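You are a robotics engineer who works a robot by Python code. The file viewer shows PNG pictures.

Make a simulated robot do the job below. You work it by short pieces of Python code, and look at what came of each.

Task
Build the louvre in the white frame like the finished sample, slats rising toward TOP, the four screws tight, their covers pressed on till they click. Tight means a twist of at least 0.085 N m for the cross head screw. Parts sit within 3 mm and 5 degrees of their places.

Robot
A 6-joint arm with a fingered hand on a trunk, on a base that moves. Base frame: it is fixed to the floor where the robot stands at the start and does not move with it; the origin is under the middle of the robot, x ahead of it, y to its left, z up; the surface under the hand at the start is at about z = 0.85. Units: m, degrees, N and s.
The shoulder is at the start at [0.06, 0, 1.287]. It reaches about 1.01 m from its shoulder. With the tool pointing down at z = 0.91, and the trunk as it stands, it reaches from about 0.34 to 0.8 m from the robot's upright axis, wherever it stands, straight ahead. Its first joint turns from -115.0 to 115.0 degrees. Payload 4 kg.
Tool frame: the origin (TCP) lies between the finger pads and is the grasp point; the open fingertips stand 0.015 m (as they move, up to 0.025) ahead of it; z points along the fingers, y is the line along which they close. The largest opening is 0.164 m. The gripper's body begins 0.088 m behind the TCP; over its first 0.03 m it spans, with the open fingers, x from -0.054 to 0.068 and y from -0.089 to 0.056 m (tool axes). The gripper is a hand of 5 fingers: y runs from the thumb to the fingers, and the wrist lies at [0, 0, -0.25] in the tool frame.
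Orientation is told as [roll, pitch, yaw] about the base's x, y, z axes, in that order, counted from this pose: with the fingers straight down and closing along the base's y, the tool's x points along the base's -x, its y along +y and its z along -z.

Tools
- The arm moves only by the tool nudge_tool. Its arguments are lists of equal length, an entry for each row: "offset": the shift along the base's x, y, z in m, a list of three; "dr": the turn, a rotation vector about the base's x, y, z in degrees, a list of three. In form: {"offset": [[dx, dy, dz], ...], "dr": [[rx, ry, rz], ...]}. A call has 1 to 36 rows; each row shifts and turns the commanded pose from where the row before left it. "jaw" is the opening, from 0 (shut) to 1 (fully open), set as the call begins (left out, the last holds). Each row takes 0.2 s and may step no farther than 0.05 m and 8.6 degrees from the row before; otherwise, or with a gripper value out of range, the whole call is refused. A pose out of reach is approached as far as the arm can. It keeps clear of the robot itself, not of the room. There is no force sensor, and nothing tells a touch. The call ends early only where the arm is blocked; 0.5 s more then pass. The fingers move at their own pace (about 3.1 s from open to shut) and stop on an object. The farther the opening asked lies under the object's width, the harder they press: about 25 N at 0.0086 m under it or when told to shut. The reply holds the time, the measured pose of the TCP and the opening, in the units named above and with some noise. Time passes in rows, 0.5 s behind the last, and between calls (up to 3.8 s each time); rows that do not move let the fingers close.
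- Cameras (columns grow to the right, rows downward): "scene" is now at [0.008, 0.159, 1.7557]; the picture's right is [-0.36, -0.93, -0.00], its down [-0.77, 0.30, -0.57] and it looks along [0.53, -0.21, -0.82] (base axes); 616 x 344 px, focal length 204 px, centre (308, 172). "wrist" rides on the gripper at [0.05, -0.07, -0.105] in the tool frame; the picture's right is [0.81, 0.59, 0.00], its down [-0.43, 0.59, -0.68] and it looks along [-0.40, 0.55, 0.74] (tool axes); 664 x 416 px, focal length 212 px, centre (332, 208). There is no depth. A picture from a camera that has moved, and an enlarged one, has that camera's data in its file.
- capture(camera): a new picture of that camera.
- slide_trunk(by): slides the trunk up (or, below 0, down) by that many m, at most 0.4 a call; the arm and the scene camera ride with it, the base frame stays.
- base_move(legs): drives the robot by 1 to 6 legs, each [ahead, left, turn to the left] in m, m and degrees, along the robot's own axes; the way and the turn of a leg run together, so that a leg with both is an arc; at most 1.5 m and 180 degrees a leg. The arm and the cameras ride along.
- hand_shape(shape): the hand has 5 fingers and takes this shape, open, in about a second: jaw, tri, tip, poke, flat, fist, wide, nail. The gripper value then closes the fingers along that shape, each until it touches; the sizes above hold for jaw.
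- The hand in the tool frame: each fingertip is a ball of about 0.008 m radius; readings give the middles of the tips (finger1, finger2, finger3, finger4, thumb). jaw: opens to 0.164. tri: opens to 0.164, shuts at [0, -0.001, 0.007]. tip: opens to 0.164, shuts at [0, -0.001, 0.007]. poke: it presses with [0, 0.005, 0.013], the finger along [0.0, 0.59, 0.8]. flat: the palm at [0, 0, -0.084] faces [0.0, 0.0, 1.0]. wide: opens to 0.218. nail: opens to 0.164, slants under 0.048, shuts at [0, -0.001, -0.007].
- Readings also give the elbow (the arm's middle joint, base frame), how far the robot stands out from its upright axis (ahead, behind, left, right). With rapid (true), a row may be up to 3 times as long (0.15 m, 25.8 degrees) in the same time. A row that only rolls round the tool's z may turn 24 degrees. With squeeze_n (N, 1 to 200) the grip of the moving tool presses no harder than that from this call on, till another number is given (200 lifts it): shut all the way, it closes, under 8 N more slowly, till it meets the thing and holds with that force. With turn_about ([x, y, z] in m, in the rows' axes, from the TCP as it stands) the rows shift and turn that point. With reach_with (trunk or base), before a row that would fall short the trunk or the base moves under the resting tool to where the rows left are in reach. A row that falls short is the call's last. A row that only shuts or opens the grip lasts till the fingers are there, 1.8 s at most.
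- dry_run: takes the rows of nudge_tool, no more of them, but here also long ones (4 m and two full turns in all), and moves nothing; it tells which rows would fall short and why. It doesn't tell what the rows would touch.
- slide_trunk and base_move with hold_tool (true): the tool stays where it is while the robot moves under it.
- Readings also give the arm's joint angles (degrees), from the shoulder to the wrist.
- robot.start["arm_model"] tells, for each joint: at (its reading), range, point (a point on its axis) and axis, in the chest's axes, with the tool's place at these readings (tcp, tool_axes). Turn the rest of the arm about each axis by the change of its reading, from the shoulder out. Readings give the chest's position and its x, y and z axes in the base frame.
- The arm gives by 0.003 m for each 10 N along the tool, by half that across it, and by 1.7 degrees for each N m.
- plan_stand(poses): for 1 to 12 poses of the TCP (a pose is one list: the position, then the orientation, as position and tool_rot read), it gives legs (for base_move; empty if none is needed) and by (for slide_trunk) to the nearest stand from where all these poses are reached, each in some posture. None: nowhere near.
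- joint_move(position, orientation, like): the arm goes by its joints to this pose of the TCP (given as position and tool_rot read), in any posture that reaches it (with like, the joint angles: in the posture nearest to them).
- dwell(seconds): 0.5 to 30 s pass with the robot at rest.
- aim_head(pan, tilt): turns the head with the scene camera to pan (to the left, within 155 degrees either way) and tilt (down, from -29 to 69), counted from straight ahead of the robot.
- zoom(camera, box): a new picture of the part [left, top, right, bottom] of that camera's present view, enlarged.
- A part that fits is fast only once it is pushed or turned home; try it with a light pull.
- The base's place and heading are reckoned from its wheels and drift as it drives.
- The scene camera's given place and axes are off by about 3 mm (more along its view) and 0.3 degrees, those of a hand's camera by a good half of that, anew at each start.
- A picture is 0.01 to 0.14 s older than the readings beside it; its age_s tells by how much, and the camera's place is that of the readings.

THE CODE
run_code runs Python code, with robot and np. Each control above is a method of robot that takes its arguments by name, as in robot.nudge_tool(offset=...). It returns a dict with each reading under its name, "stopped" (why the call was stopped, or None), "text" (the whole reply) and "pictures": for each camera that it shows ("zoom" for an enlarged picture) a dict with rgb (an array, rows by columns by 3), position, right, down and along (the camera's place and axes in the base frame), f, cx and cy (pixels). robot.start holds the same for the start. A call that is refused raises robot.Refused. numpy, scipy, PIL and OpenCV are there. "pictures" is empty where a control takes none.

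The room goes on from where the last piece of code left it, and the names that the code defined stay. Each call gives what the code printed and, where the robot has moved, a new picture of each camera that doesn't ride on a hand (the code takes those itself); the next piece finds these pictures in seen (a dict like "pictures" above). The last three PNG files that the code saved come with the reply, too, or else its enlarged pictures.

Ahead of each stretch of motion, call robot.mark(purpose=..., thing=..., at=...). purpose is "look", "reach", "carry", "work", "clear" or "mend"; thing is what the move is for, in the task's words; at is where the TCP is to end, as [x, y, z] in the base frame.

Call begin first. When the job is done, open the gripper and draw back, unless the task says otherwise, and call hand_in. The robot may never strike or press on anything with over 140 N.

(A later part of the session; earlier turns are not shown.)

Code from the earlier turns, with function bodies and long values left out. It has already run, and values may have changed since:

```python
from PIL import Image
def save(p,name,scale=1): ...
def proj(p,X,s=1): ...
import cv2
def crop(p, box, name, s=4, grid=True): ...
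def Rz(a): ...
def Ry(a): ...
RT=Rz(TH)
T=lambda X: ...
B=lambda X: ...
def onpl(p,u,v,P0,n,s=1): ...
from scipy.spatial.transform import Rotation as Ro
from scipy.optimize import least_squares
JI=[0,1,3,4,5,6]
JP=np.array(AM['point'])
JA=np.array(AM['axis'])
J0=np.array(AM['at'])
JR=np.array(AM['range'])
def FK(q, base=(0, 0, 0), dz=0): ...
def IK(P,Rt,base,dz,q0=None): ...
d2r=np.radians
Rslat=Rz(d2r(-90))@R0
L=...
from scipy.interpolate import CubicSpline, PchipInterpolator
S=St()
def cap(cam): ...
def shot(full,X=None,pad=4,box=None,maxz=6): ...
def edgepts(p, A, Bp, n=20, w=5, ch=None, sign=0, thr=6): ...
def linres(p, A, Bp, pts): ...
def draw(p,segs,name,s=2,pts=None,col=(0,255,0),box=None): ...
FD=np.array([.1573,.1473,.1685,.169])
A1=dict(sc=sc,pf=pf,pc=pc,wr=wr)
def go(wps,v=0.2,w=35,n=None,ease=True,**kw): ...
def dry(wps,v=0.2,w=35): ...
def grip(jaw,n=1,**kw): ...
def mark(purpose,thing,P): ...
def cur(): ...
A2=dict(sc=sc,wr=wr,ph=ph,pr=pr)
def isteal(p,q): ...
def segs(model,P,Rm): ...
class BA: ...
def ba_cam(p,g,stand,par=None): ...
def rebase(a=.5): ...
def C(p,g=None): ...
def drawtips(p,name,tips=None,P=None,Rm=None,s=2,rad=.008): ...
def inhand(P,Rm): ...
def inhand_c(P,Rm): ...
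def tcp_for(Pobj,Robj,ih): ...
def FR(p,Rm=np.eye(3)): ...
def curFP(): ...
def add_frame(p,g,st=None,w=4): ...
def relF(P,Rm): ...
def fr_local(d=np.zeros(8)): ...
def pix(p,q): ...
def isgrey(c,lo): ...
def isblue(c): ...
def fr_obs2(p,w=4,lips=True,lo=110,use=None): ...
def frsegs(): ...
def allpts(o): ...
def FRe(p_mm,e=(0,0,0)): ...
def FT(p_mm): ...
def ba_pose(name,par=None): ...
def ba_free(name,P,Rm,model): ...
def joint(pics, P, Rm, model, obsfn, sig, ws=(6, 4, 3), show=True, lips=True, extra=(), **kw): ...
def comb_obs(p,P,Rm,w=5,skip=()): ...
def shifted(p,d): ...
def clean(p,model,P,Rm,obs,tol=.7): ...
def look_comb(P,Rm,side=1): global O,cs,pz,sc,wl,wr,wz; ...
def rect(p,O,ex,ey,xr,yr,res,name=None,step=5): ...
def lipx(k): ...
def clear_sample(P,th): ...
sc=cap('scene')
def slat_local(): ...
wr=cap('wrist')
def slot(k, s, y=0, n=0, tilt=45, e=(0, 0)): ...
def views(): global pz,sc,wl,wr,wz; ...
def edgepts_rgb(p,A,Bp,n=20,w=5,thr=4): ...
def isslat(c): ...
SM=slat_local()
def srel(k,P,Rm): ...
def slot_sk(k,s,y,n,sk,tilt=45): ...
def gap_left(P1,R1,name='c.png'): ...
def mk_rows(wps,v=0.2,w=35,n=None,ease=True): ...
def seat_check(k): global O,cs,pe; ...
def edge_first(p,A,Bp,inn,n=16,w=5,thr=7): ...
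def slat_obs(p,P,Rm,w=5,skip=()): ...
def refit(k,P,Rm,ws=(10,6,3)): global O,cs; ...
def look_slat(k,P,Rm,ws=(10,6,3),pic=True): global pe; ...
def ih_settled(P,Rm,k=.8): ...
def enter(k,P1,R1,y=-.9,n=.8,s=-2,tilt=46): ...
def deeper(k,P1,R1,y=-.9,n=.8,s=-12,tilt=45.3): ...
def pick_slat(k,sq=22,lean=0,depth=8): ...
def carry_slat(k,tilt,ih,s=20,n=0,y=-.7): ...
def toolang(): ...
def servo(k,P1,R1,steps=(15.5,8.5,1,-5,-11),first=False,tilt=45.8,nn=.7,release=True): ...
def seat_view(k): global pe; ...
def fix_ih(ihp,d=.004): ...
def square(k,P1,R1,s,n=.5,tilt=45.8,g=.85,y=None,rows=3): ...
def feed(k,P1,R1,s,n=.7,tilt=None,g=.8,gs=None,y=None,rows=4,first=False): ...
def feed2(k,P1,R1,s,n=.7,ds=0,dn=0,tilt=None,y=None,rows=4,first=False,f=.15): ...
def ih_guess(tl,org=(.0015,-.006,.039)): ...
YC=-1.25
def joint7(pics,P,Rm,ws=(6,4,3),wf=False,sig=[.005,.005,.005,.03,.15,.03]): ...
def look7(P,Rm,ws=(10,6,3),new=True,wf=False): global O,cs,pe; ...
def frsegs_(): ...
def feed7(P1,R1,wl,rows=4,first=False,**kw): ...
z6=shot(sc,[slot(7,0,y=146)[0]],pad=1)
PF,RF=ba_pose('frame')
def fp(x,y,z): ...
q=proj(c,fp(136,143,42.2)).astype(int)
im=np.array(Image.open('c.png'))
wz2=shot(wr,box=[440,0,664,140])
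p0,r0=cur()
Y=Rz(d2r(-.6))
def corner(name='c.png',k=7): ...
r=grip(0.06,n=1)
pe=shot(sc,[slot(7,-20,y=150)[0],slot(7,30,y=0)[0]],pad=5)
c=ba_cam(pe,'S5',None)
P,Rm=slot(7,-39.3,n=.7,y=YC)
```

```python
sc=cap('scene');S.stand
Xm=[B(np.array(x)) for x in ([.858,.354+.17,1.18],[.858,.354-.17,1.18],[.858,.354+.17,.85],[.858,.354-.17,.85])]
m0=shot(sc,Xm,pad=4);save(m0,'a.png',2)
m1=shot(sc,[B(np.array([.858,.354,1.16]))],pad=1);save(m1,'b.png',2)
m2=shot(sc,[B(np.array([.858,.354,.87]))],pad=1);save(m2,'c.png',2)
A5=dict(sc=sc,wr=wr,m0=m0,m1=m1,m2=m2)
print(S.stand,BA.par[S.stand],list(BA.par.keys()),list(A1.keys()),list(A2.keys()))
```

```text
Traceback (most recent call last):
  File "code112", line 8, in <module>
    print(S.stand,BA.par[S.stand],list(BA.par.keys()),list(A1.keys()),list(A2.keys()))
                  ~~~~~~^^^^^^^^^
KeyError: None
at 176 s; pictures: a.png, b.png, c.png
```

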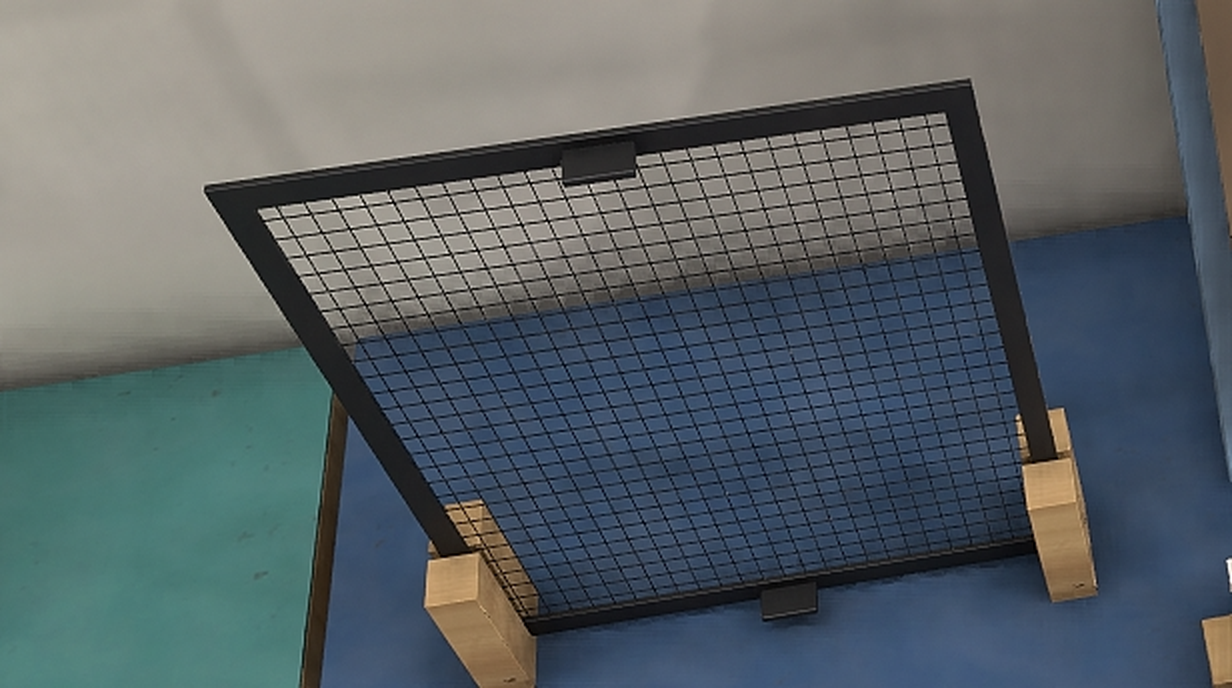

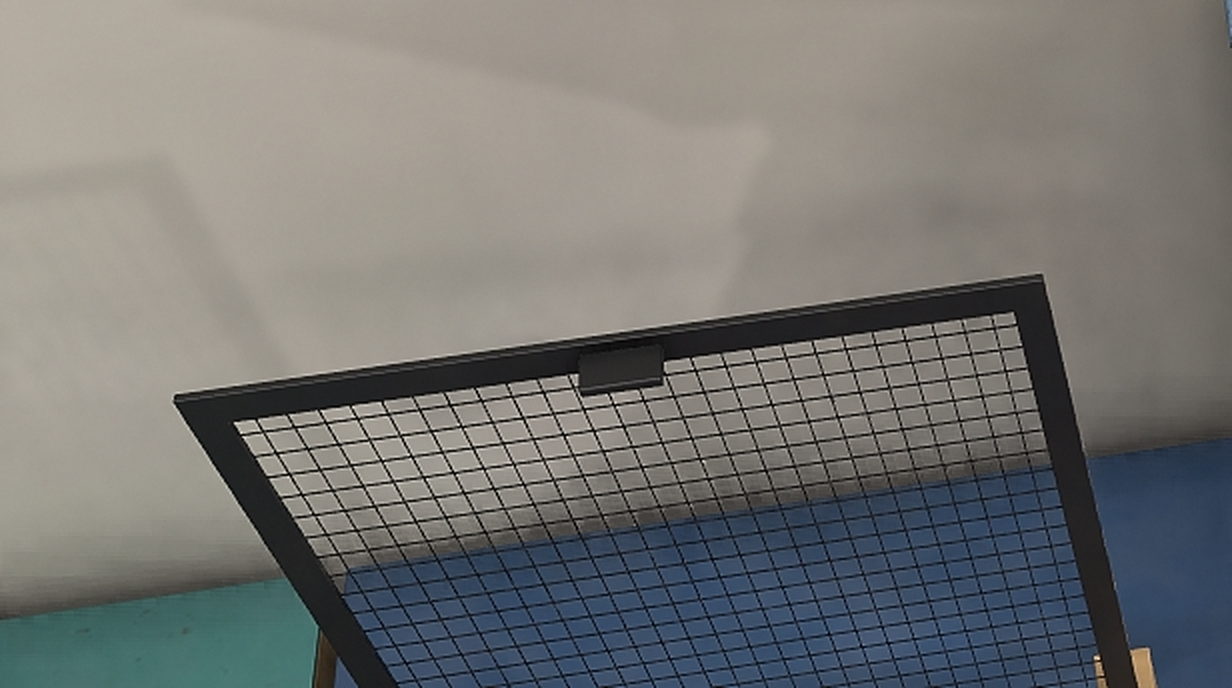

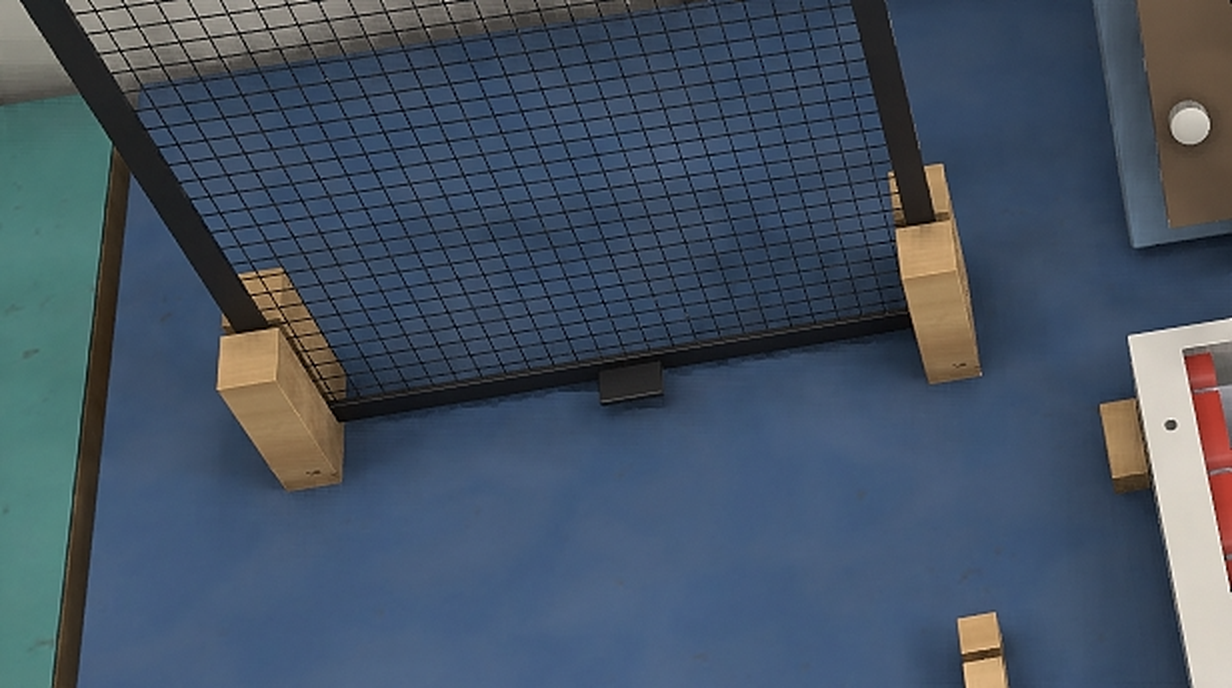

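```python
print(list(BA.par.keys()),list(A1.keys()),list(A2.keys()))
save(A1['smp'],'a.png',2)
print(JR,J0)
```

```text
['scene', 'wrist', 'zt', 'fdim', 'frame', 'combN', 'combF', 'S0', 'st0', 'S1', 'W1', 'W0', 'W2', 'S3', 'W3', 'W4', 'h5', 'S5', 'W5', 'h3'] ['sc', 'pf', 'pc', 'wr', 'wf', 'drv', 'str', 'smp'] ['sc', 'wr', 'ph', 'pr', 'wz']
[[-112.  112.]
 [ -18.  155.]
 [   0.    0.]
 [   2.  147.]
 [-164.  164.]
 [ -81.   81.]
 [-172.  172.]] [  52.96   12.61    0.    117.76   -0.02   49.63 -142.94]
at 176 s; pictures: a.png
```

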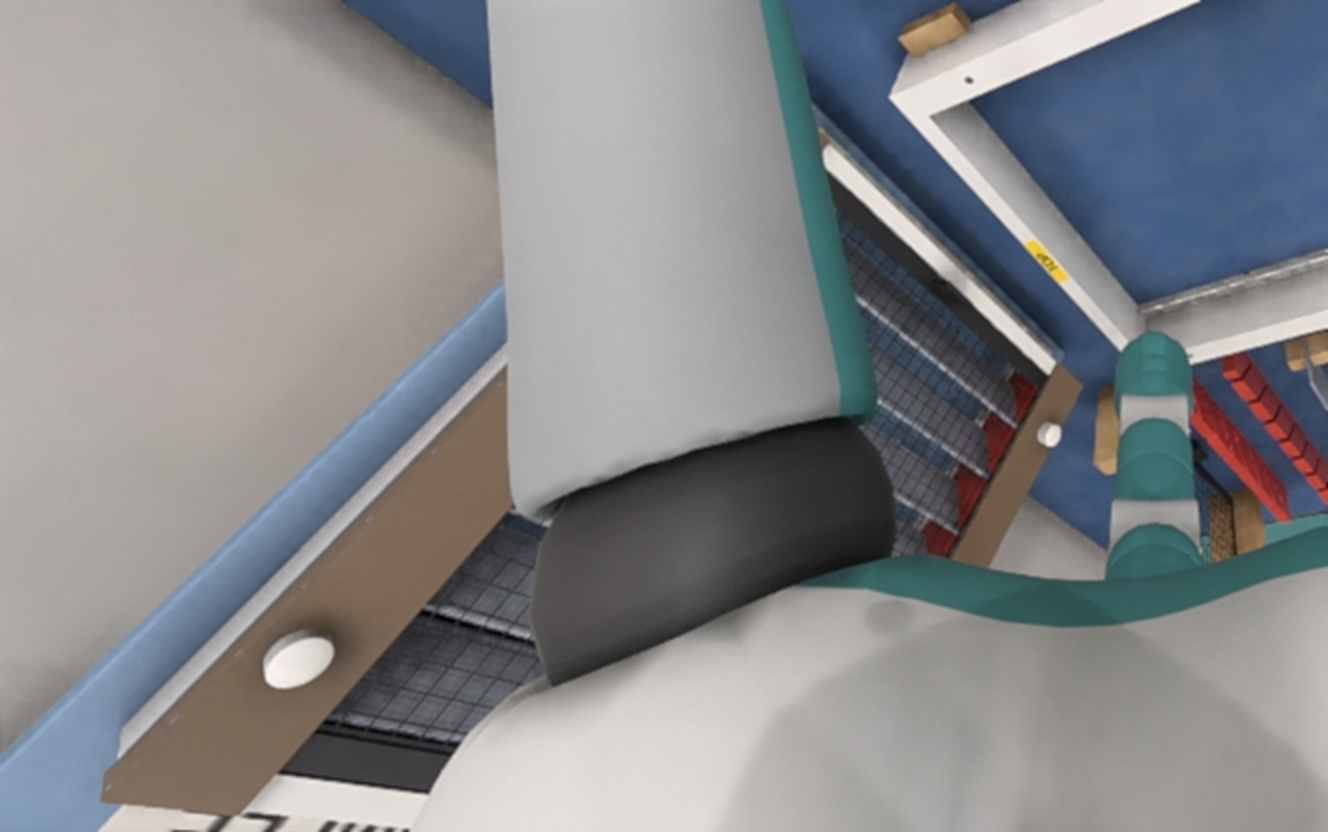

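```python
# mesh axes: x toward its top tab, y left, z = the tab side; origin = middle of the back face
def mesh_model(d):
    H,W,t,b=d[:4]
    L=[]
    for z,zn in((0,'b'),(t,'f')):
        for s in(-1,1):
            L.append(('ox%d%s'%(s,zn),np.array([s*H/2,-W/2,z]),np.array([s*H/2,W/2,z])))
            L.append(('oy%d%s'%(s,zn),np.array([-H/2,s*W/2,z]),np.array([H/2,s*W/2,z])))
            L.append(('ix%d%s'%(s,zn),np.array([s*(H/2-b),-W/2+b,z]),np.array([s*(H/2-b),W/2-b,z])))
            L.append(('iy%d%s'%(s,zn),np.array([-H/2+b,s*(W/2-b),z]),np.array([H/2-b,s*(W/2-b),z])))
    return L
MD=np.array([.3125,.293,.0035,.014])
Pm=B(np.array([.860,.354,.85+MD[0]/2]));Rmm=RT@Ry(d2r(-90))
cm=[ba_cam(p,'S5',None) for p in(m0,m1,m2)]
draw(cm[0],segs(mesh_model(MD),Pm,Rmm),'a.png')
crop(m1,(275,160,345,210),'b.png',14);crop(m2,(285,170,345,210),'c.png',16)
```

```text
at 176 s; pictures: a.png, b.png, c.png
```

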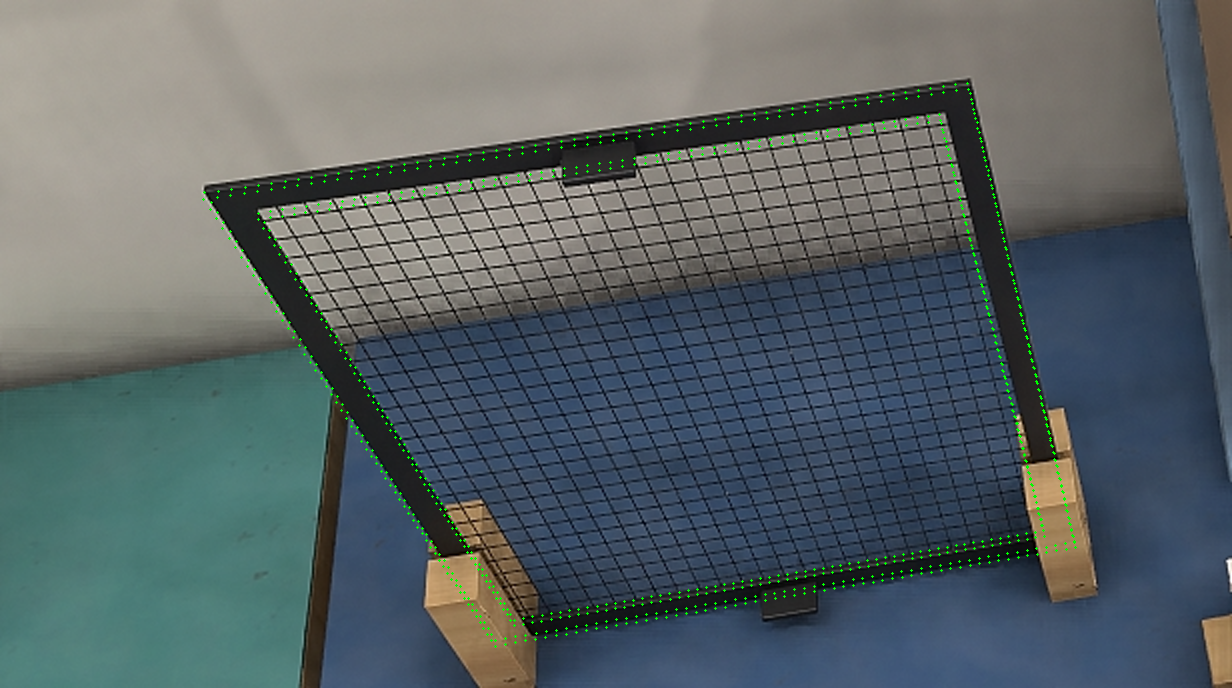

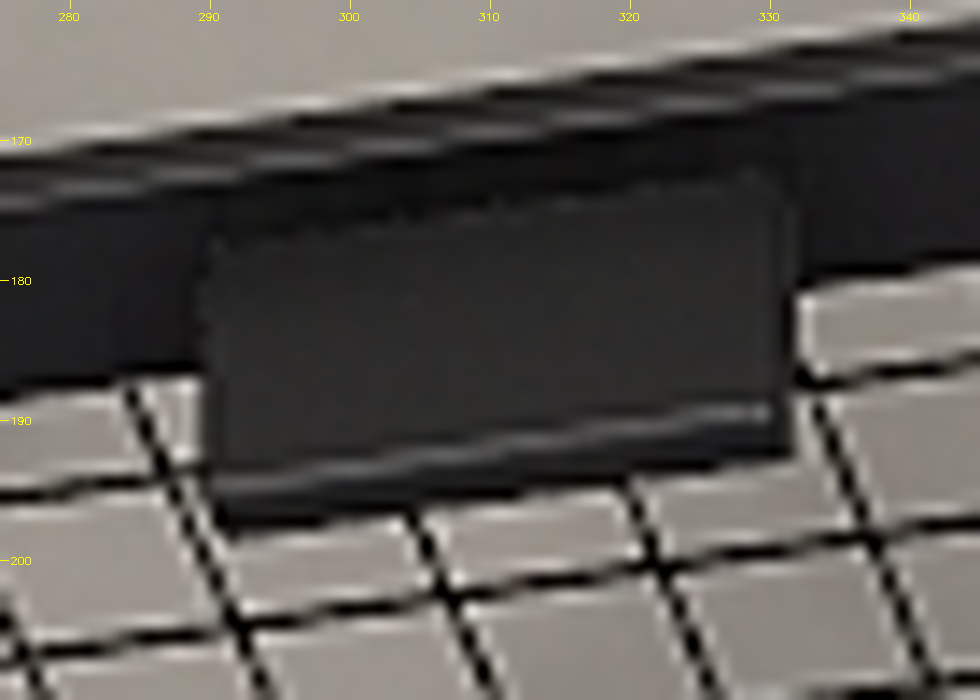

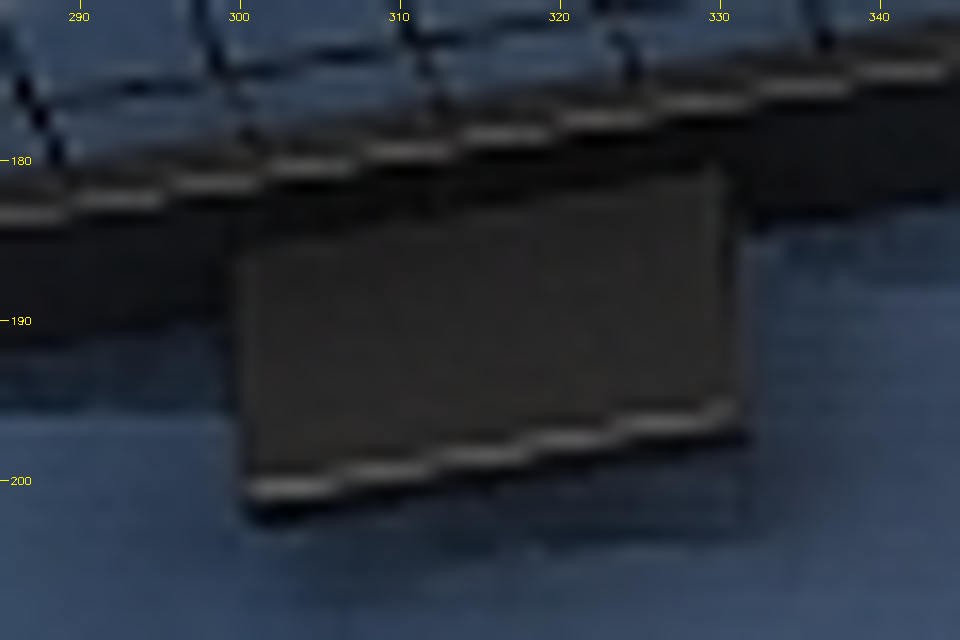

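```python
def mesh_obs(p,P,Rm,w=5,d=None,skip=(),n=40,dark=62):
    d=MD if d is None else d;M=mesh_model(d);cl=Rm.T@(p['position']-P);out=[];near='f' if cl[2]>0 else 'b';far='b' if near=='f' else 'f'
    for j,(nm,a,b) in enumerate(M):
        if nm[:-1] in skip: continue
        ax=0 if nm[1]=='x' else 1;s=np.sign(a[ax]);o=s if nm[0]=='o' else -s
        if nm[-1]!=(far if (cl[ax]-a[ax])*o>0 else near): continue
        A=P+Rm@a;Bp=P+Rm@b;dd=Bp-A;A=A+.02*dd;Bp=Bp-.02*dd
        ok=((np.array([A,Bp])-p['position'])@p['along'])>.02
        if not ok.any(): continue
        m=(A+Bp)/2 if ok.all() else(A if ok[0] else Bp);q0=proj(p,m)
        e=proj(p,m+dd*1e-3)-q0;e/=np.linalg.norm(e);nn=np.array([-e[1],e[0]]);sg=np.sign(nn@(proj(p,m+Rm[:,ax]*o*1e-3)-q0))
        pts=edgepts(p,A,Bp,n=n,w=w,ch=[.25,.3,.45],sign=sg,thr=4)
        if not len(pts): continue
        ok=(pix(p,pts-nn*sg*2.5).max(1)<dark+25)&(pix(p,pts-nn*sg*4).max(1)<dark+25)&~isteal(p,pts+nn*sg*2.5)
        c=pix(p,pts+nn*sg*2.5);ok&=~((c[:,0]>c[:,2]+35)&(c[:,1]>c[:,2]+12))
        if ok.sum()>=4: out.append((j,pts[ok]))
    return out
def fit_mesh_stand(pics,P,Rm,d,ws=(6,4,3)):
    sg=np.array([.005]*3+[.03]*3+[.001,.001,.0005,.002]);x=np.zeros(10)
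    un=lambda x:(P+Rm@(x*sg)[:3],Rm@Ro.from_rotvec((x*sg)[3:6]).as_matrix(),d+(x*sg)[6:])
    for w in ws:
        P_,R_,d_=un(x);O=[mesh_obs(c,P_,R_,w,d_) for c in pics]
        def res(x):
            P_,R_,d_=un(x);M=mesh_model(d_)
            r=np.concatenate([linres(c,P_+R_@M[j][1],P_+R_@M[j][2],q) for c,o in zip(pics,O) for j,q in o])/.5
            return np.r_[np.sign(r)*np.sqrt(np.log1p(r*r))*.6,x,[((P_+R_@np.array([-d_[0]/2,s*.146,0]))[2]-.85)/.0005 for s in(-1,1)]]
        o=least_squares(res,x);x=o.x
    P_,R_,d_=un(x);M=mesh_model(d_)
    for c,ob in zip(pics,O): print([(M[j][0],len(q),round(float(np.median(linres(c,P_+R_@M[j][1],P_+R_@M[j][2],q))),2)) for j,q in ob])
    print(T(P_),Ro.from_matrix((RT@Ry(d2r(-90))).T@R_).as_rotvec(degrees=True).round(2),d_*1000,(np.sqrt(np.diag(np.linalg.inv(o.jac.T@o.jac)))*sg*1000).round(2))
    return P_,R_,d_,O
Pm1,Rm1,MD1,Om=fit_mesh_stand(cm,Pm,Rmm,MD)
draw(cm[0],segs(mesh_model(MD1),Pm1,Rm1),'a.png',pts=allpts(Om[0]))
# top tab: root line on the front face, then the free edge at that height
fr=Pm1+Rm1[:,2]*MD1[2];L=lambda X:(Rm1.T@(X-Pm1)*1000).round(1)
for c,root,free,low in((cm[1],[(289.5,177.3),(331,171.8)],[(290.3,195),(331,189)],[(291,198.4),(331.7,192.3)]),(cm[2],[(299.7,186),(330.3,180.5)],[(300.3,200.7),(331.2,195.5)],[(300.7,203),(332,197.8)])):
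    r_=[onpl(c,*q,fr,Rm1[:,2]) for q in root];f_=[onpl(c,*q,r_[0]/2+r_[1]/2,Rm1[:,0]) for q in free];l_=[onpl(c,*q,f_[0]/2+f_[1]/2,Rm1[:,2]) for q in low]
    print([L(x) for x in r_+f_+l_])
```

```text
[('oy-1b', 27, 0.04), ('ix-1b', 13, 0.06), ('ox1b', 38, -0.03), ('iy1b', 27, -0.03), ('ox-1f', 31, -0.08), ('iy-1f', 29, -0.02), ('oy1f', 26, 0.01), ('ix1f', 36, 0.02)]
[('oy-1b', 27, 0.07), ('ox1b', 40, 0.0), ('iy1b', 20, -0.04), ('iy-1f', 27, -0.02), ('oy1f', 14, -0.05), ('ix1f', 36, 0.04)]
[('oy-1b', 13, -0.01), ('ix-1b', 25, 0.06), ('iy1b', 22, 0.01), ('ox-1f', 27, -0.04), ('iy-1f', 15, 0.03), ('oy1f', 20, 0.05)]
[0.8616 0.3532 1.0069] [-0.38  0.14  0.03] [313.6505 293.867    3.5739  12.5363] [0.43 0.15 0.46 1.22 2.39 0.91 0.63 0.32 0.18 0.11]
Traceback (most recent call last):
  File "code115", line 34, in <module>
    draw(cm[0],segs(mesh_model(MD1),Pm1,Rm1),'a.png',pts=allpts(Om[0]))
                                                         ~~~~~~^^^^^^^
  File "code25", line 69, in allpts
    l=[q for oo in o for j,q in oo]; return np.vstack(l) if l else None
                         ^^^
TypeError: cannot unpack non-iterable int object
at 176 s; pictures: none, as the robot has not moved
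```

```python
MD=MD1.copy()
fr=Pm1+Rm1[:,2]*MD1[2];L=lambda X:(Rm1.T@(X-Pm1)*1000).round(1)
for c,root,free,low in((cm[1],[(289.5,177.3),(331,171.8)],[(290.3,195),(331,189)],[(291,198.4),(331.7,192.3)]),(cm[2],[(299.7,186),(330.3,180.5)],[(300.3,200.7),(331.2,195.5)],[(300.7,203),(332,197.8)])):
    r_=[onpl(c,*q,fr,Rm1[:,2]) for q in root];f_=[onpl(c,*q,r_[0]/2+r_[1]/2,Rm1[:,0]) for q in free];l_=[onpl(c,*q,f_[0]/2+f_[1]/2,Rm1[:,2]) for q in low]
    print([L(x) for x in r_+f_+l_])
print(S.r.keys());print(S.r['text']);print(BA.par['fdim'],FD)
```

```text
[array([152.8,  14. ,   3.6]), array([152.5, -14.1,   3.6]), array([152.6,  13. ,  21.2]), array([152.6, -14.3,  21. ]), array([149.4,  13.6,  21.1]), array([149.7, -13.9,  21.1])]
[array([-150.8,   13.6,    3.6]), array([-150.1,  -13.7,    3.6]), array([-150.4,   13.4,   20.1]), array([-150.4,  -13.7,   20. ]), array([-154. ,   14. ,   20.1]), array([-154. ,  -13.6,   20.1])]
dict_keys(['stopped', 'text', 'clock', 'position', 'tool_rot', 'gripper_width', 'shape', 'fingertips', 'joint angles', 'elbow', "joints allow a turn about the tool's z of", 'trunk travel left (down, up)', 'robot x, y, heading', 'stands out', 'chest position', 'chest axes', 'head pan, tilt', 'pictures'])
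clock: 175.9
position: [0.7691, -0.1669, 0.9199]
tool_rot: [-25.1, 0.1, -101.5]
gripper_width: 0.0087
shape: tri
fingertips: [[0.098, -0.0322, 0.0011], [0.008, 0.0093, 0.0068], [-0.0085, 0.009, 0.0061], [-0.0925, -0.0299, 0.004], [-0.0005, -0.0119, 0.005]]
joint angles: [14.6, 63.0, 0.0, 73.2, -1.0, 68.8, -2.2]
elbow: [0.5729, -0.1105, 1.4123]
joints allow a turn about the tool's z of: [170.0, -170.0]
trunk travel left (down, up): [-0.815, 0.175]
robot x, y, heading: [0.1869, -0.0275, 0.4]
stands out: [0.741, 0.336, 0.308, 0.308]
chest position: [0.1932, -0.0299, 1.2868]
chest axes: [[1.0, 0.001, -0.0019], [-0.001, 1.0, -0.0003], [0.0019, 0.0003, 1.0]]
head pan, tilt: [-21.1, 55.2]
[-0.0002  0.0001  0.0006  0.0006  0.0002  0.0003  0.0005 -0.    ] [0.1573 0.1473 0.1685 0.169 ]
at 176 s; pictures: none, as the robot has not moved
```

```python
MH,MW,MT=.3135,.2937,.0036;MD=np.array([MH,MW,MT,.0125]);TABP=np.array([.1511,0,.0209])
def lid(phi,dx=0,y=-.7,lift=0,e=(0,0)):
    # mesh pose (base frame) hinged on the near wall; dx: gap to that wall in mm
    f=d2r(phi);Rl=Rz(d2r(e[1]))@Ry(-f)@Rz(d2r(e[0]));h=np.array([-157.1+dx+MT*1000*np.sin(f),y,42.2+lift])/1000
    return FR(h+Rl@np.array([MH/2,0,0]),Rl)
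def mtool(P,Rm,slip=0): return P+Rm@TABP,Rm@Ry(d2r(slip))@Rslat
def scan(bs,dz,poses,q0=None):
    out=[]
    for P,Rt in poses:
        e,q=IK(P,Rt,bs,dz,q0);q0=q;out.append((e,q))
    return out
pk=mtool(Pm1,Rm1);arc=[mtool(*lid(f)) for f in(0,20,40,60,70,78,84)]
for u0,v0,dz in [(0,0,0),(-.05,0,0),(-.05,.1,0),(-.1,0,0),(-.05,0,-.15),(-.1,0,-.15),(0,.15,0),(0,.25,0),(0,.25,-.15),(-.05,.2,-.15),(.0,0,.15),(-.05,0,.15)]:
    b=B(np.array([u0,v0,0]));bs=(b[0],b[1],.4)
    o=scan(bs,dz,arc,[15,70,0,60,0,50,0]);p=scan(bs,dz,[pk],[-20,40,0,110,0,-60,0])
    print(u0,v0,dz,[int(e*1000) for e,q in o],'first',o[0][1][JI].round(),'last',o[-2][1][JI].round(),'pick',int(p[0][0]*1000),p[0][1][JI].round())
```

```text
0 0 0 [0, 0, 0, 3, 20, 64, 84] first [14. 77. 43.  0. 60. -3.] last [  31.   14.  147.  144.   60. -166.] pick 0 [-23.  61.  75.  42. -55. -28.]
-0.05 0 0 [13, 60, 0, 0, 0, 21, 48] first [13. 93. 12.  0. 72. -3.] last [ 21.  14. 147. -14. -59.   5.] pick 0 [-21.  68.  62.  43. -49. -32.]
-0.05 0.1 0 [21, 51, 0, 0, 0, 0, 13] first [ 21.  93.  12.   0.  70. -10.] last [  38.   15.  145.  148.   61. -170.] pick 0 [-13.  61.  76.  30. -51. -20.]
-0.1 0 0 [45, 28, 118, 0, 0, 0, 4] first [13. 93. 12.  0. 65. -3.] last [ 18.  17. 142.  -9. -57.   3.] pick 0 [-19.  77.  44.  48. -41. -40.]
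-0.05 0 -0.15 [8, 0, 0, 0, 0, 1, 35] first [13. 78. 19.  0. 81. -3.] last [  19.  -16.  147.  162.   30. -166.] pick 0 [-21.  53.  66.  51. -41. -43.]
-0.1 0 -0.15 [38, 24, 0, 0, 0, 1, 3] first [13. 82. 12.  0. 78. -3.] last [  18.   -7.  139.  164.   31. -168.] pick 0 [-19.  62.  49.  57. -35. -51.]
0 0.15 0 [0, 0, 0, 0, 0, 0, 16] first [ 25.  88.  22.   0.  70. -15.] last [  52.   14.  147.  134.   64. -166.] pick 0 [-10.  53.  92.  24. -58. -14.]
0 0.25 0 [18, 49, 0, 0, 0, 0, 0] first [ 32.  93.  12.   0.  71. -22.] last [  64.   21.  135.  120.   65. -159.] pick 0 [ -0.  50.  98.  12. -59.  -6.]
0 0.25 -0.15 [12, 0, 0, 0, 0, 0, 0] first [ 32.  79.  17.   0.  81. -22.] last [  64.   -0.  132.  107.   55. -133.] pick 0 [ -0.  33. 101.  15. -45. -11.]
-0.05 0.2 -0.15 [30, 0, 0, 0, 0, 0, 0] first [ 28.  82.  12.   0.  79. -17.] last [  52.   -1.  133.  117.   47. -137.] pick 0 [ -4.  41.  88.  22. -40. -17.]
0.0 0 0.15 [7, 78, 179, 292, 331, 353, 370] first [ 14. 105.  12.   0.  62.  -3.] last [  26.  136.    2.  152.   81. -161.] pick 0 [-23.  81.  61.  40. -59. -23.]
-0.05 0 0.15 [38, 47, 148, 258, 299, 318, 333] first [ 13. 104.  12.   0.  56.  -3.] last [  26.  133.    2.  152.   81. -160.] pick 0 [-21.  89.  44.  42. -51. -29.]
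at 176 s; pictures: none, as the robot has not moved
```

```python
bs0=(.1869+.006,-.0275-.002,.4)
print(FK(S.r['joint angles'],bs0,0)[0]-S.P)
arcs=[mtool(*lid(f),slip=-8+10*f/77) for f in(0,10,20,30,40,50,60,70,77,80)]
for u0,v0,dz in [(0.02,-.2,0),(0.02,-.25,0),(0.05,-.25,0),(0.05,-.3,0),(0.08,-.3,0),(0,-.2,0),(0.05,-.25,-.1)]:
    b=B(np.array([u0,v0,0]));bs=(b[0],b[1],.4)
    o=scan(bs,dz,arcs,[-5,70,0,60,0,60,10])
    print(u0,v0,dz,[int(e*1000) for e,q in o]);print('   ',[list(q[JI].round().astype(int).tolist()) for e,q in o[::2]+o[-1:]])
for dzp in(0,.09):
    print(IK(pk[0]+[0,0,dzp],pk[1],bs0,0,[-35,40,0,110,-130,70,150]))
```

```text
[0.0003 0.0031 0.0019]
0.02 -0.2 0 [0, 0, 0, 0, 0, 0, 0, 0, 27, 36]
    [[-3, 68, 60, -3, 44, 15], [-5, 46, 90, -19, 21, 32], [-9, 27, 115, -103, 13, 118], [-16, 13, 137, -137, 35, 157], [-31, 11, 147, -126, 60, 161], [-35, 14, 147, -122, 67, 162]]
0.02 -0.25 0 [0, 0, 0, 0, 0, 0, 0, 0, 1, 10]
    [[-7, 71, 55, -3, 47, 19], [-10, 48, 86, -22, 23, 38], [-15, 29, 111, -92, 17, 111], [-23, 15, 133, -127, 37, 151], [-36, 12, 147, -127, 61, 163], [-39, 14, 147, -123, 66, 163]]
0.05 -0.25 0 [0, 0, 0, 0, 0, 0, 0, 0, 16, 23]
    [[-8, 66, 65, -4, 41, 21], [-11, 44, 93, -26, 21, 43], [-16, 26, 117, -97, 18, 118], [-26, 13, 137, -125, 38, 152], [-42, 12, 147, -118, 64, 160], [-46, 14, 147, -114, 69, 161]]
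0.05 -0.3 0 [0, 0, 0, 0, 0, 0, 0, 0, 0, 0]
    [[-12, 69, 59, -4, 45, 25], [-15, 47, 88, -27, 24, 48], [-21, 29, 112, -87, 21, 111], [-32, 16, 132, -116, 40, 147], [-46, 14, 144, -117, 64, 159], [-49, 14, 146, -115, 68, 162]]
0.08 -0.3 0 [0, 0, 0, 0, 0, 0, 0, 0, 0, 4]
    [[-13, 64, 69, -5, 40, 27], [-17, 43, 95, -31, 22, 54], [-23, 26, 117, -91, 22, 117], [-35, 14, 136, -114, 42, 147], [-51, 12, 147, -112, 66, 160], [-54, 14, 147, -109, 70, 161]]
0 -0.2 0 [0, 0, 0, 0, 0, 0, 0, 0, 15, 25]
    [[-3, 72, 52, -2, 48, 14], [-5, 48, 85, -17, 23, 29], [-8, 29, 111, -98, 13, 112], [-15, 15, 134, -138, 34, 157], [-27, 12, 147, -134, 59, 163], [-31, 14, 147, -129, 64, 164]]
0.05 -0.25 -0.1 [0, 0, 0, 0, 0, 0, 0, 0, 9, 18]
    [[-8, 55, 69, -3, 48, 20], [-11, 34, 93, -18, 30, 35], [-16, 15, 115, -60, 20, 78], [-26, -2, 135, -103, 32, 125], [-41, -9, 147, -108, 53, 138], [-45, -8, 147, -105, 59, 138]]
(np.float64(1.1291385040643921e-10), array([ -35.5215,   44.8977,    0.    ,  110.4566, -131.4532,   72.9053,  161.7669]))
(np.float64(1.4790912819799226e-09), array([ -35.5137,   32.7406,    0.    ,  113.4993, -128.9168,   67.0124,  154.3604]))
at 176 s; pictures: none, as the robot has not moved
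```

```python
print(JP.round(3),JA.round(2))
def stand(u0,v0,h=.4):
    b=B(np.array([u0,v0,0]));return (b[0],b[1],h)
for dz in(0,-.08):
  for u0 in(-.08,-.05,-.02,.01):
    bs=stand(u0,-.0415)
    a=[(f,s,int(IK(*mtool(*lid(f,dx=4,lift=6),slip=s),bs,dz,[10,14,0,140,0,-50,0])[0]*1000)) for f,s in((80,0),(77,2),(75,5),(70,5),(70,0))]
    b=[(s,int(e*1000),int(q[3]),int(q[5])) for s in(0,-8,-14) for e,q in[IK(*mtool(*lid(0),slip=s),bs,dz,[10,80,0,40,0,60,0])]]
    p=IK(pk[0],pk[1],bs,dz,[-20,60,0,70,40,-50,-30])
    print(dz,u0,a,b,int(p[0]*1000),p[1][JI].round())
```

```text
[[ 0.059  0.    -0.1  ]
 [ 0.059  0.     0.   ]
 [ 0.073 -0.018  0.104]
 [ 0.128 -0.091  0.336]
 [ 0.203 -0.19   0.282]
 [ 0.329 -0.357  0.104]
 [ 0.329 -0.357  0.034]] [[ 0.   -0.   -1.  ]
 [ 0.8   0.6   0.  ]
 [ 0.    0.    0.  ]
 [ 0.8   0.6   0.  ]
 [ 0.46 -0.61 -0.65]
 [ 0.8   0.6   0.  ]
 [ 0.   -0.   -1.  ]]
0 -0.08 [(80, 0, 3), (77, 2, 0), (75, 5, 0), (70, 5, 0), (70, 0, 0)] [(0, 31, 11, 68), (-8, 10, 11, 64), (-14, 0, 29, 52)] 0 [-22.  78.  42.  53. -43. -44.]
0 -0.05 [(80, 0, 33), (77, 2, 14), (75, 5, 0), (70, 5, 0), (70, 0, 0)] [(0, 12, 11, 72), (-8, 0, 33, 56), (-14, 0, 48, 43)] 0 [-24.  72.  54.  49. -47. -38.]
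0 -0.02 [(80, 0, 62), (77, 2, 42), (75, 5, 25), (70, 5, 0), (70, 0, 2)] [(0, 0, 29, 66), (-8, 0, 50, 48), (-14, 0, 60, 36)] 0 [-25.  67.  63.  48. -51. -35.]
0 0.01 [(80, 0, 90), (77, 2, 68), (75, 5, 50), (70, 5, 19), (70, 0, 29)] [(0, 0, 48, 57), (-8, 0, 62, 42), (-14, 0, 70, 31)] 0 [-27.  63.  71.  47. -55. -32.]
-0.08 -0.08 [(80, 0, 2), (77, 2, 0), (75, 5, 0), (70, 5, 0), (70, 0, 0)] [(0, 26, 11, 75), (-8, 4, 11, 71), (-14, 0, 37, 54)] 0 [-22.  69.  47.  56. -40. -48.]
-0.08 -0.05 [(80, 0, 29), (77, 2, 7), (75, 5, 0), (70, 5, 0), (70, 0, 0)] [(0, 7, 11, 79), (-8, 0, 40, 59), (-14, 0, 52, 47)] 0 [-24.  63.  58.  53. -44. -43.]
-0.08 -0.02 [(80, 0, 53), (77, 2, 31), (75, 5, 13), (70, 5, 0), (70, 0, 0)] [(0, 0, 37, 69), (-8, 0, 54, 52), (-14, 0, 64, 41)] 0 [-25.  58.  67.  51. -48. -40.]
-0.08 0.01 [(80, 0, 74), (77, 2, 52), (75, 5, 34), (70, 5, 6), (70, 0, 17)] [(0, 0, 52, 61), (-8, 0, 65, 47), (-14, 0, 73, 37)] 0 [-27.  55.  74.  50. -51. -37.]
at 176 s; pictures: none, as the robot has not moved
```

```python
TABP=np.array([.1511,0,.0213]);pk=mtool(Pm1,Rm1)
def tb(P,Rt): return T(P),RT.T@Rt
q0=np.array(S.r['joint angles']);off0=S.cP-FK(q0,bs0,0)[0];print(off0)
pre=(pk[0]-pk[1][:,2]*.045,pk[1])
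e,qp=IK(*pre,bs0,0,[-35,40,0,110,48,-70,-18]);print(e,qp.round())
p0,r0=cur();e,q1=IK(B(p0+[-.025,.01,.06]),RT@Ry(d2r(-14))@r0,bs0,0,q0);print(e,q1.round())
Q=[q0,q1,np.array([-4,44,0,101,0,25,-2.]),np.array([-15,39,0,111,0,-2,-2.]),np.array([-26,37,0,118,14,-34,-6.]),qp]
def jpath(Q,bs,dz=0,n=6):
    Q=np.array(Q);t=np.r_[0,np.cumsum(np.linalg.norm(np.diff(Q,axis=0),axis=1))];f=PchipInterpolator(t,Q);ts=np.linspace(0,t[-1],n*(len(Q)-1)+1)[1:]
    return [FK(f(x),bs,dz)[:2] for x in ts]
W_=[tb(*x) for x in jpath(Q,bs0,n=3)]
for p,r in W_: print(p.round(3),(r[:,2]).round(2))
W_=W_[:-1]+[tb(*pre),tb(*pk)]
dry(W_,v=.2,w=38)
```

```text
[-0.0021 -0.0031 -0.0019]
2.066000207175173e-09 [-40.  42.   0. 116.  52. -76. -17.]
3.0364520815297205e-13 [15. 44.  0. 97.  0. 50. -3.]
[ 0.767 -0.031  0.962] [-0.36  0.03 -0.93]
[ 0.756 -0.029  0.983] [-0.27  0.03 -0.96]
[ 0.763 -0.026  0.976] [-0.17  0.02 -0.99]
[0.794 0.043 0.965] [-0.02  0.   -1.  ]
[0.815 0.14  0.96 ] [ 0.14  0.03 -0.99]
[0.821 0.199 0.965] [ 0.28  0.09 -0.95]
[0.819 0.247 0.984] [ 0.42  0.17 -0.89]
[0.815 0.294 1.003] [ 0.53  0.26 -0.81]
[0.808 0.334 1.023] [ 0.62  0.34 -0.71]
[0.806 0.362 1.051] [ 0.72  0.38 -0.58]
[0.812 0.384 1.085] [ 0.81  0.38 -0.44]
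[0.814 0.395 1.115] [ 0.89  0.35 -0.3 ]
[0.812 0.392 1.137] [ 0.95  0.27 -0.18]
[0.806 0.377 1.151] [ 0.99  0.15 -0.08]
[0.796 0.354 1.158] [ 1.   -0.01 -0.  ]
25 every row is in reach
fingertips at the last pose, as now bent (base frame): [[0.907, 0.306, 1.126], [0.897, 0.216, 1.168], [0.894, 0.201, 1.167], [0.877, 0.117, 1.128], [0.895, 0.209, 1.147]]
at 176 s; pictures: scene
```

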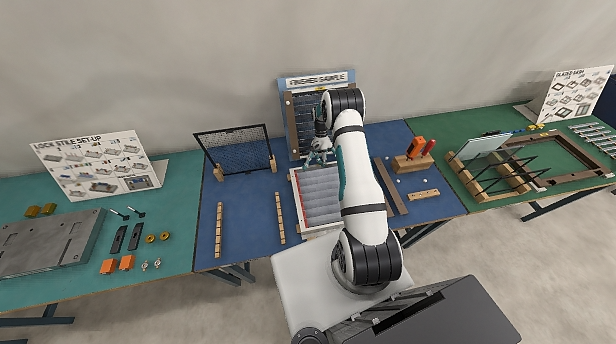

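```python
Q=[q0,q1,np.array([11,31,0,115,0,28,-2.]),np.array([4,23,0,126,0,-4,-2.]),np.array([-10,22,0,131,14,-40,-6.]),np.array([-28,32,0,125,37,-66,-13.]),qp]
W_=[tb(*x) for x in jpath(Q,bs0,n=3)]
tips=np.array([[.112,-.036,-.01],[-.112,-.036,-.01],[0,.015,.007],[0,-.015,.007]])
for p,r in W_:
    X=p+tips@r.T;print(p.round(3),(r[:,2]).round(2),'max u',X[:,0].max().round(3),'sample',(((.846+.52*(X[:,2]-.906)-X[:,0])*.887).min()*1000).round(),'min z',X[:,2].min().round(3))
W_=W_[:-1]+[tb(*pre),tb(*pk)]
dry(W_,v=.2,w=38)
```

```text
[ 0.777 -0.032  0.946] [-0.36  0.02 -0.93] max u 0.788 sample 64.0 min z 0.934
[ 0.768 -0.03   0.964] [-0.29  0.03 -0.96] max u 0.78 sample 80.0 min z 0.953
[ 0.76  -0.029  0.979] [-0.2   0.02 -0.98] max u 0.773 sample 94.0 min z 0.969
[ 0.752 -0.023  0.991] [-0.1   0.01 -0.99] max u 0.766 sample 106.0 min z 0.982
[ 0.749 -0.008  1.001] [ 0.01 -0.   -1.  ] max u 0.764 sample 113.0 min z 0.993
[0.756 0.007 1.011] [ 0.14 -0.   -0.99] max u 0.772 sample 112.0 min z 1.002
[0.774 0.025 1.029] [ 0.31  0.01 -0.95] max u 0.791 sample 105.0 min z 1.017
[0.795 0.049 1.051] [ 0.47  0.03 -0.88] max u 0.812 sample 98.0 min z 1.038
[0.814 0.078 1.071] [ 0.6   0.07 -0.8 ] max u 0.83 sample 92.0 min z 1.054
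[0.827 0.112 1.092] [ 0.72  0.11 -0.69] max u 0.842 sample 92.0 min z 1.071
[0.836 0.145 1.118] [ 0.81  0.14 -0.57] max u 0.85 sample 98.0 min z 1.094
[0.842 0.176 1.149] [ 0.89  0.16 -0.44] max u 0.854 sample 107.0 min z 1.119
[0.844 0.206 1.176] [ 0.94  0.16 -0.31] max u 0.856 sample 113.0 min z 1.143
[0.843 0.236 1.189] [ 0.97  0.14 -0.21] max u 0.853 sample 118.0 min z 1.154
[0.837 0.264 1.19 ] [ 0.98  0.11 -0.14] max u 0.846 sample 125.0 min z 1.154
[0.826 0.291 1.186] [ 0.99  0.07 -0.08] max u 0.834 sample 135.0 min z 1.15
[0.813 0.321 1.176] [ 1.    0.03 -0.03] max u 0.82 sample 141.0 min z 1.14
[0.796 0.354 1.158] [ 1.   -0.01 -0.  ] max u 0.803 sample 148.0 min z 1.122
22 every row is in reach
fingertips at the last pose, as now bent (base frame): [[0.907, 0.306, 1.126], [0.897, 0.216, 1.168], [0.894, 0.201, 1.167], [0.877, 0.117, 1.128], [0.895, 0.209, 1.147]]
at 176 s; pictures: scene
```

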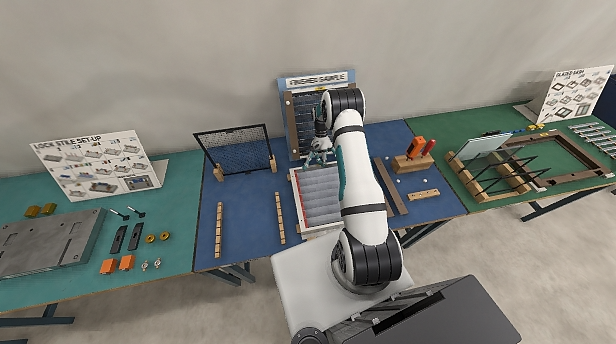

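```python
Q=[q0,q1,np.array([10,32,0,116,0,26,-2.]),np.array([1,25,0,131,0,-4,-2.]),np.array([-15,25,0,137,16,-39,-6.]),np.array([-31,34,0,129,39,-66,-13.]),qp]
W_=[tb(*x) for x in jpath(Q,bs0,n=3)]
for p,r in W_:
    X=p+tips@r.T;print(p.round(3),(r[:,2]).round(2),'max u',X[:,0].max().round(3),'min z',X[:,2].min().round(3))
W_=W_[:-1]+[tb(*pre),tb(pk[0]-pk[1][:,2]*.002,pk[1])]
dry(W_,v=.2,w=38)
```

```text
[ 0.778 -0.032  0.948] [-0.36  0.02 -0.93] max u 0.789 min z 0.936
[ 0.769 -0.03   0.967] [-0.28  0.03 -0.96] max u 0.782 min z 0.956
[ 0.76  -0.029  0.979] [-0.2   0.02 -0.98] max u 0.773 min z 0.97
[ 0.752 -0.022  0.987] [-0.1   0.01 -0.99] max u 0.766 min z 0.978
[ 0.749 -0.005  0.992] [ 0.01  0.   -1.  ] max u 0.764 min z 0.985
[0.747 0.015 0.996] [ 0.12  0.   -0.99] max u 0.763 min z 0.987
[0.745 0.037 1.002] [ 0.24  0.01 -0.97] max u 0.761 min z 0.991
[0.745 0.064 1.01 ] [ 0.37  0.04 -0.93] max u 0.762 min z 0.998
[0.751 0.095 1.018] [ 0.48  0.08 -0.87] max u 0.767 min z 1.004
[0.757 0.131 1.028] [ 0.59  0.13 -0.8 ] max u 0.772 min z 1.013
[0.762 0.164 1.045] [ 0.69  0.16 -0.71] max u 0.777 min z 1.026
[0.768 0.193 1.068] [ 0.78  0.18 -0.6 ] max u 0.782 min z 1.045
[0.776 0.22  1.096] [ 0.85  0.19 -0.48] max u 0.789 min z 1.069
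[0.784 0.244 1.116] [ 0.91  0.17 -0.37] max u 0.796 min z 1.085
[0.789 0.266 1.129] [ 0.96  0.13 -0.27] max u 0.8 min z 1.094
[0.79  0.288 1.138] [ 0.98  0.08 -0.17] max u 0.799 min z 1.1
[0.793 0.318 1.149] [ 1.    0.04 -0.08] max u 0.801 min z 1.111
[0.796 0.354 1.158] [ 1.   -0.01 -0.  ] max u 0.803 min z 1.122
21 every row is in reach
fingertips at the last pose, as now bent (base frame): [[0.904, 0.307, 1.126], [0.895, 0.217, 1.168], [0.891, 0.201, 1.167], [0.875, 0.118, 1.129], [0.893, 0.209, 1.147]]
at 176 s; pictures: scene
```

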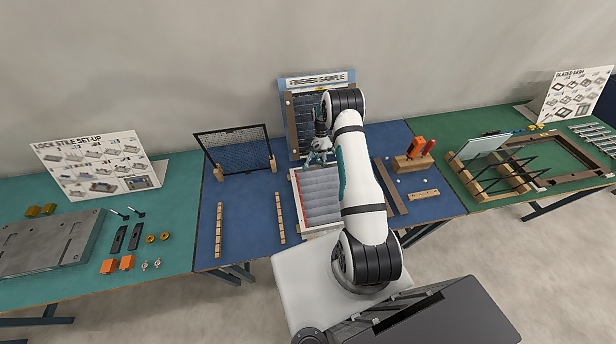

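```python
mark('reach','mesh, by its top tab',T(pk[0]))
W_=W_[:-1]+[tb(pk[0]-pk[1][:,2]*.014,pk[1])]
t0=S.r['clock'];go(W_,v=.2,w=36,jaw=.13)
sc=cap('scene');wr=cap('wrist')
m3=shot(sc,[Pm1+Rm1@np.array([.151,0,.01])],pad=1)
draw(C(wr),segs(mesh_model(MD),Pm1,Rm1),'b.png');draw(ba_cam(m3,'S5',None),segs(mesh_model(MD),Pm1,Rm1),'a.png')
```

```text
t 181.5 stopped None | TCP(table) [0.8282 0.353  1.1565] cmd-meas mm [-1.5  0.6  1.6] rot err [-0.14 -0.16 -0.03] w 0.0219 q [-37.  44.   0. 112.  49. -74. -18.] chest z 1.2866
at 181 s; pictures: scene, b.png, a.png
```

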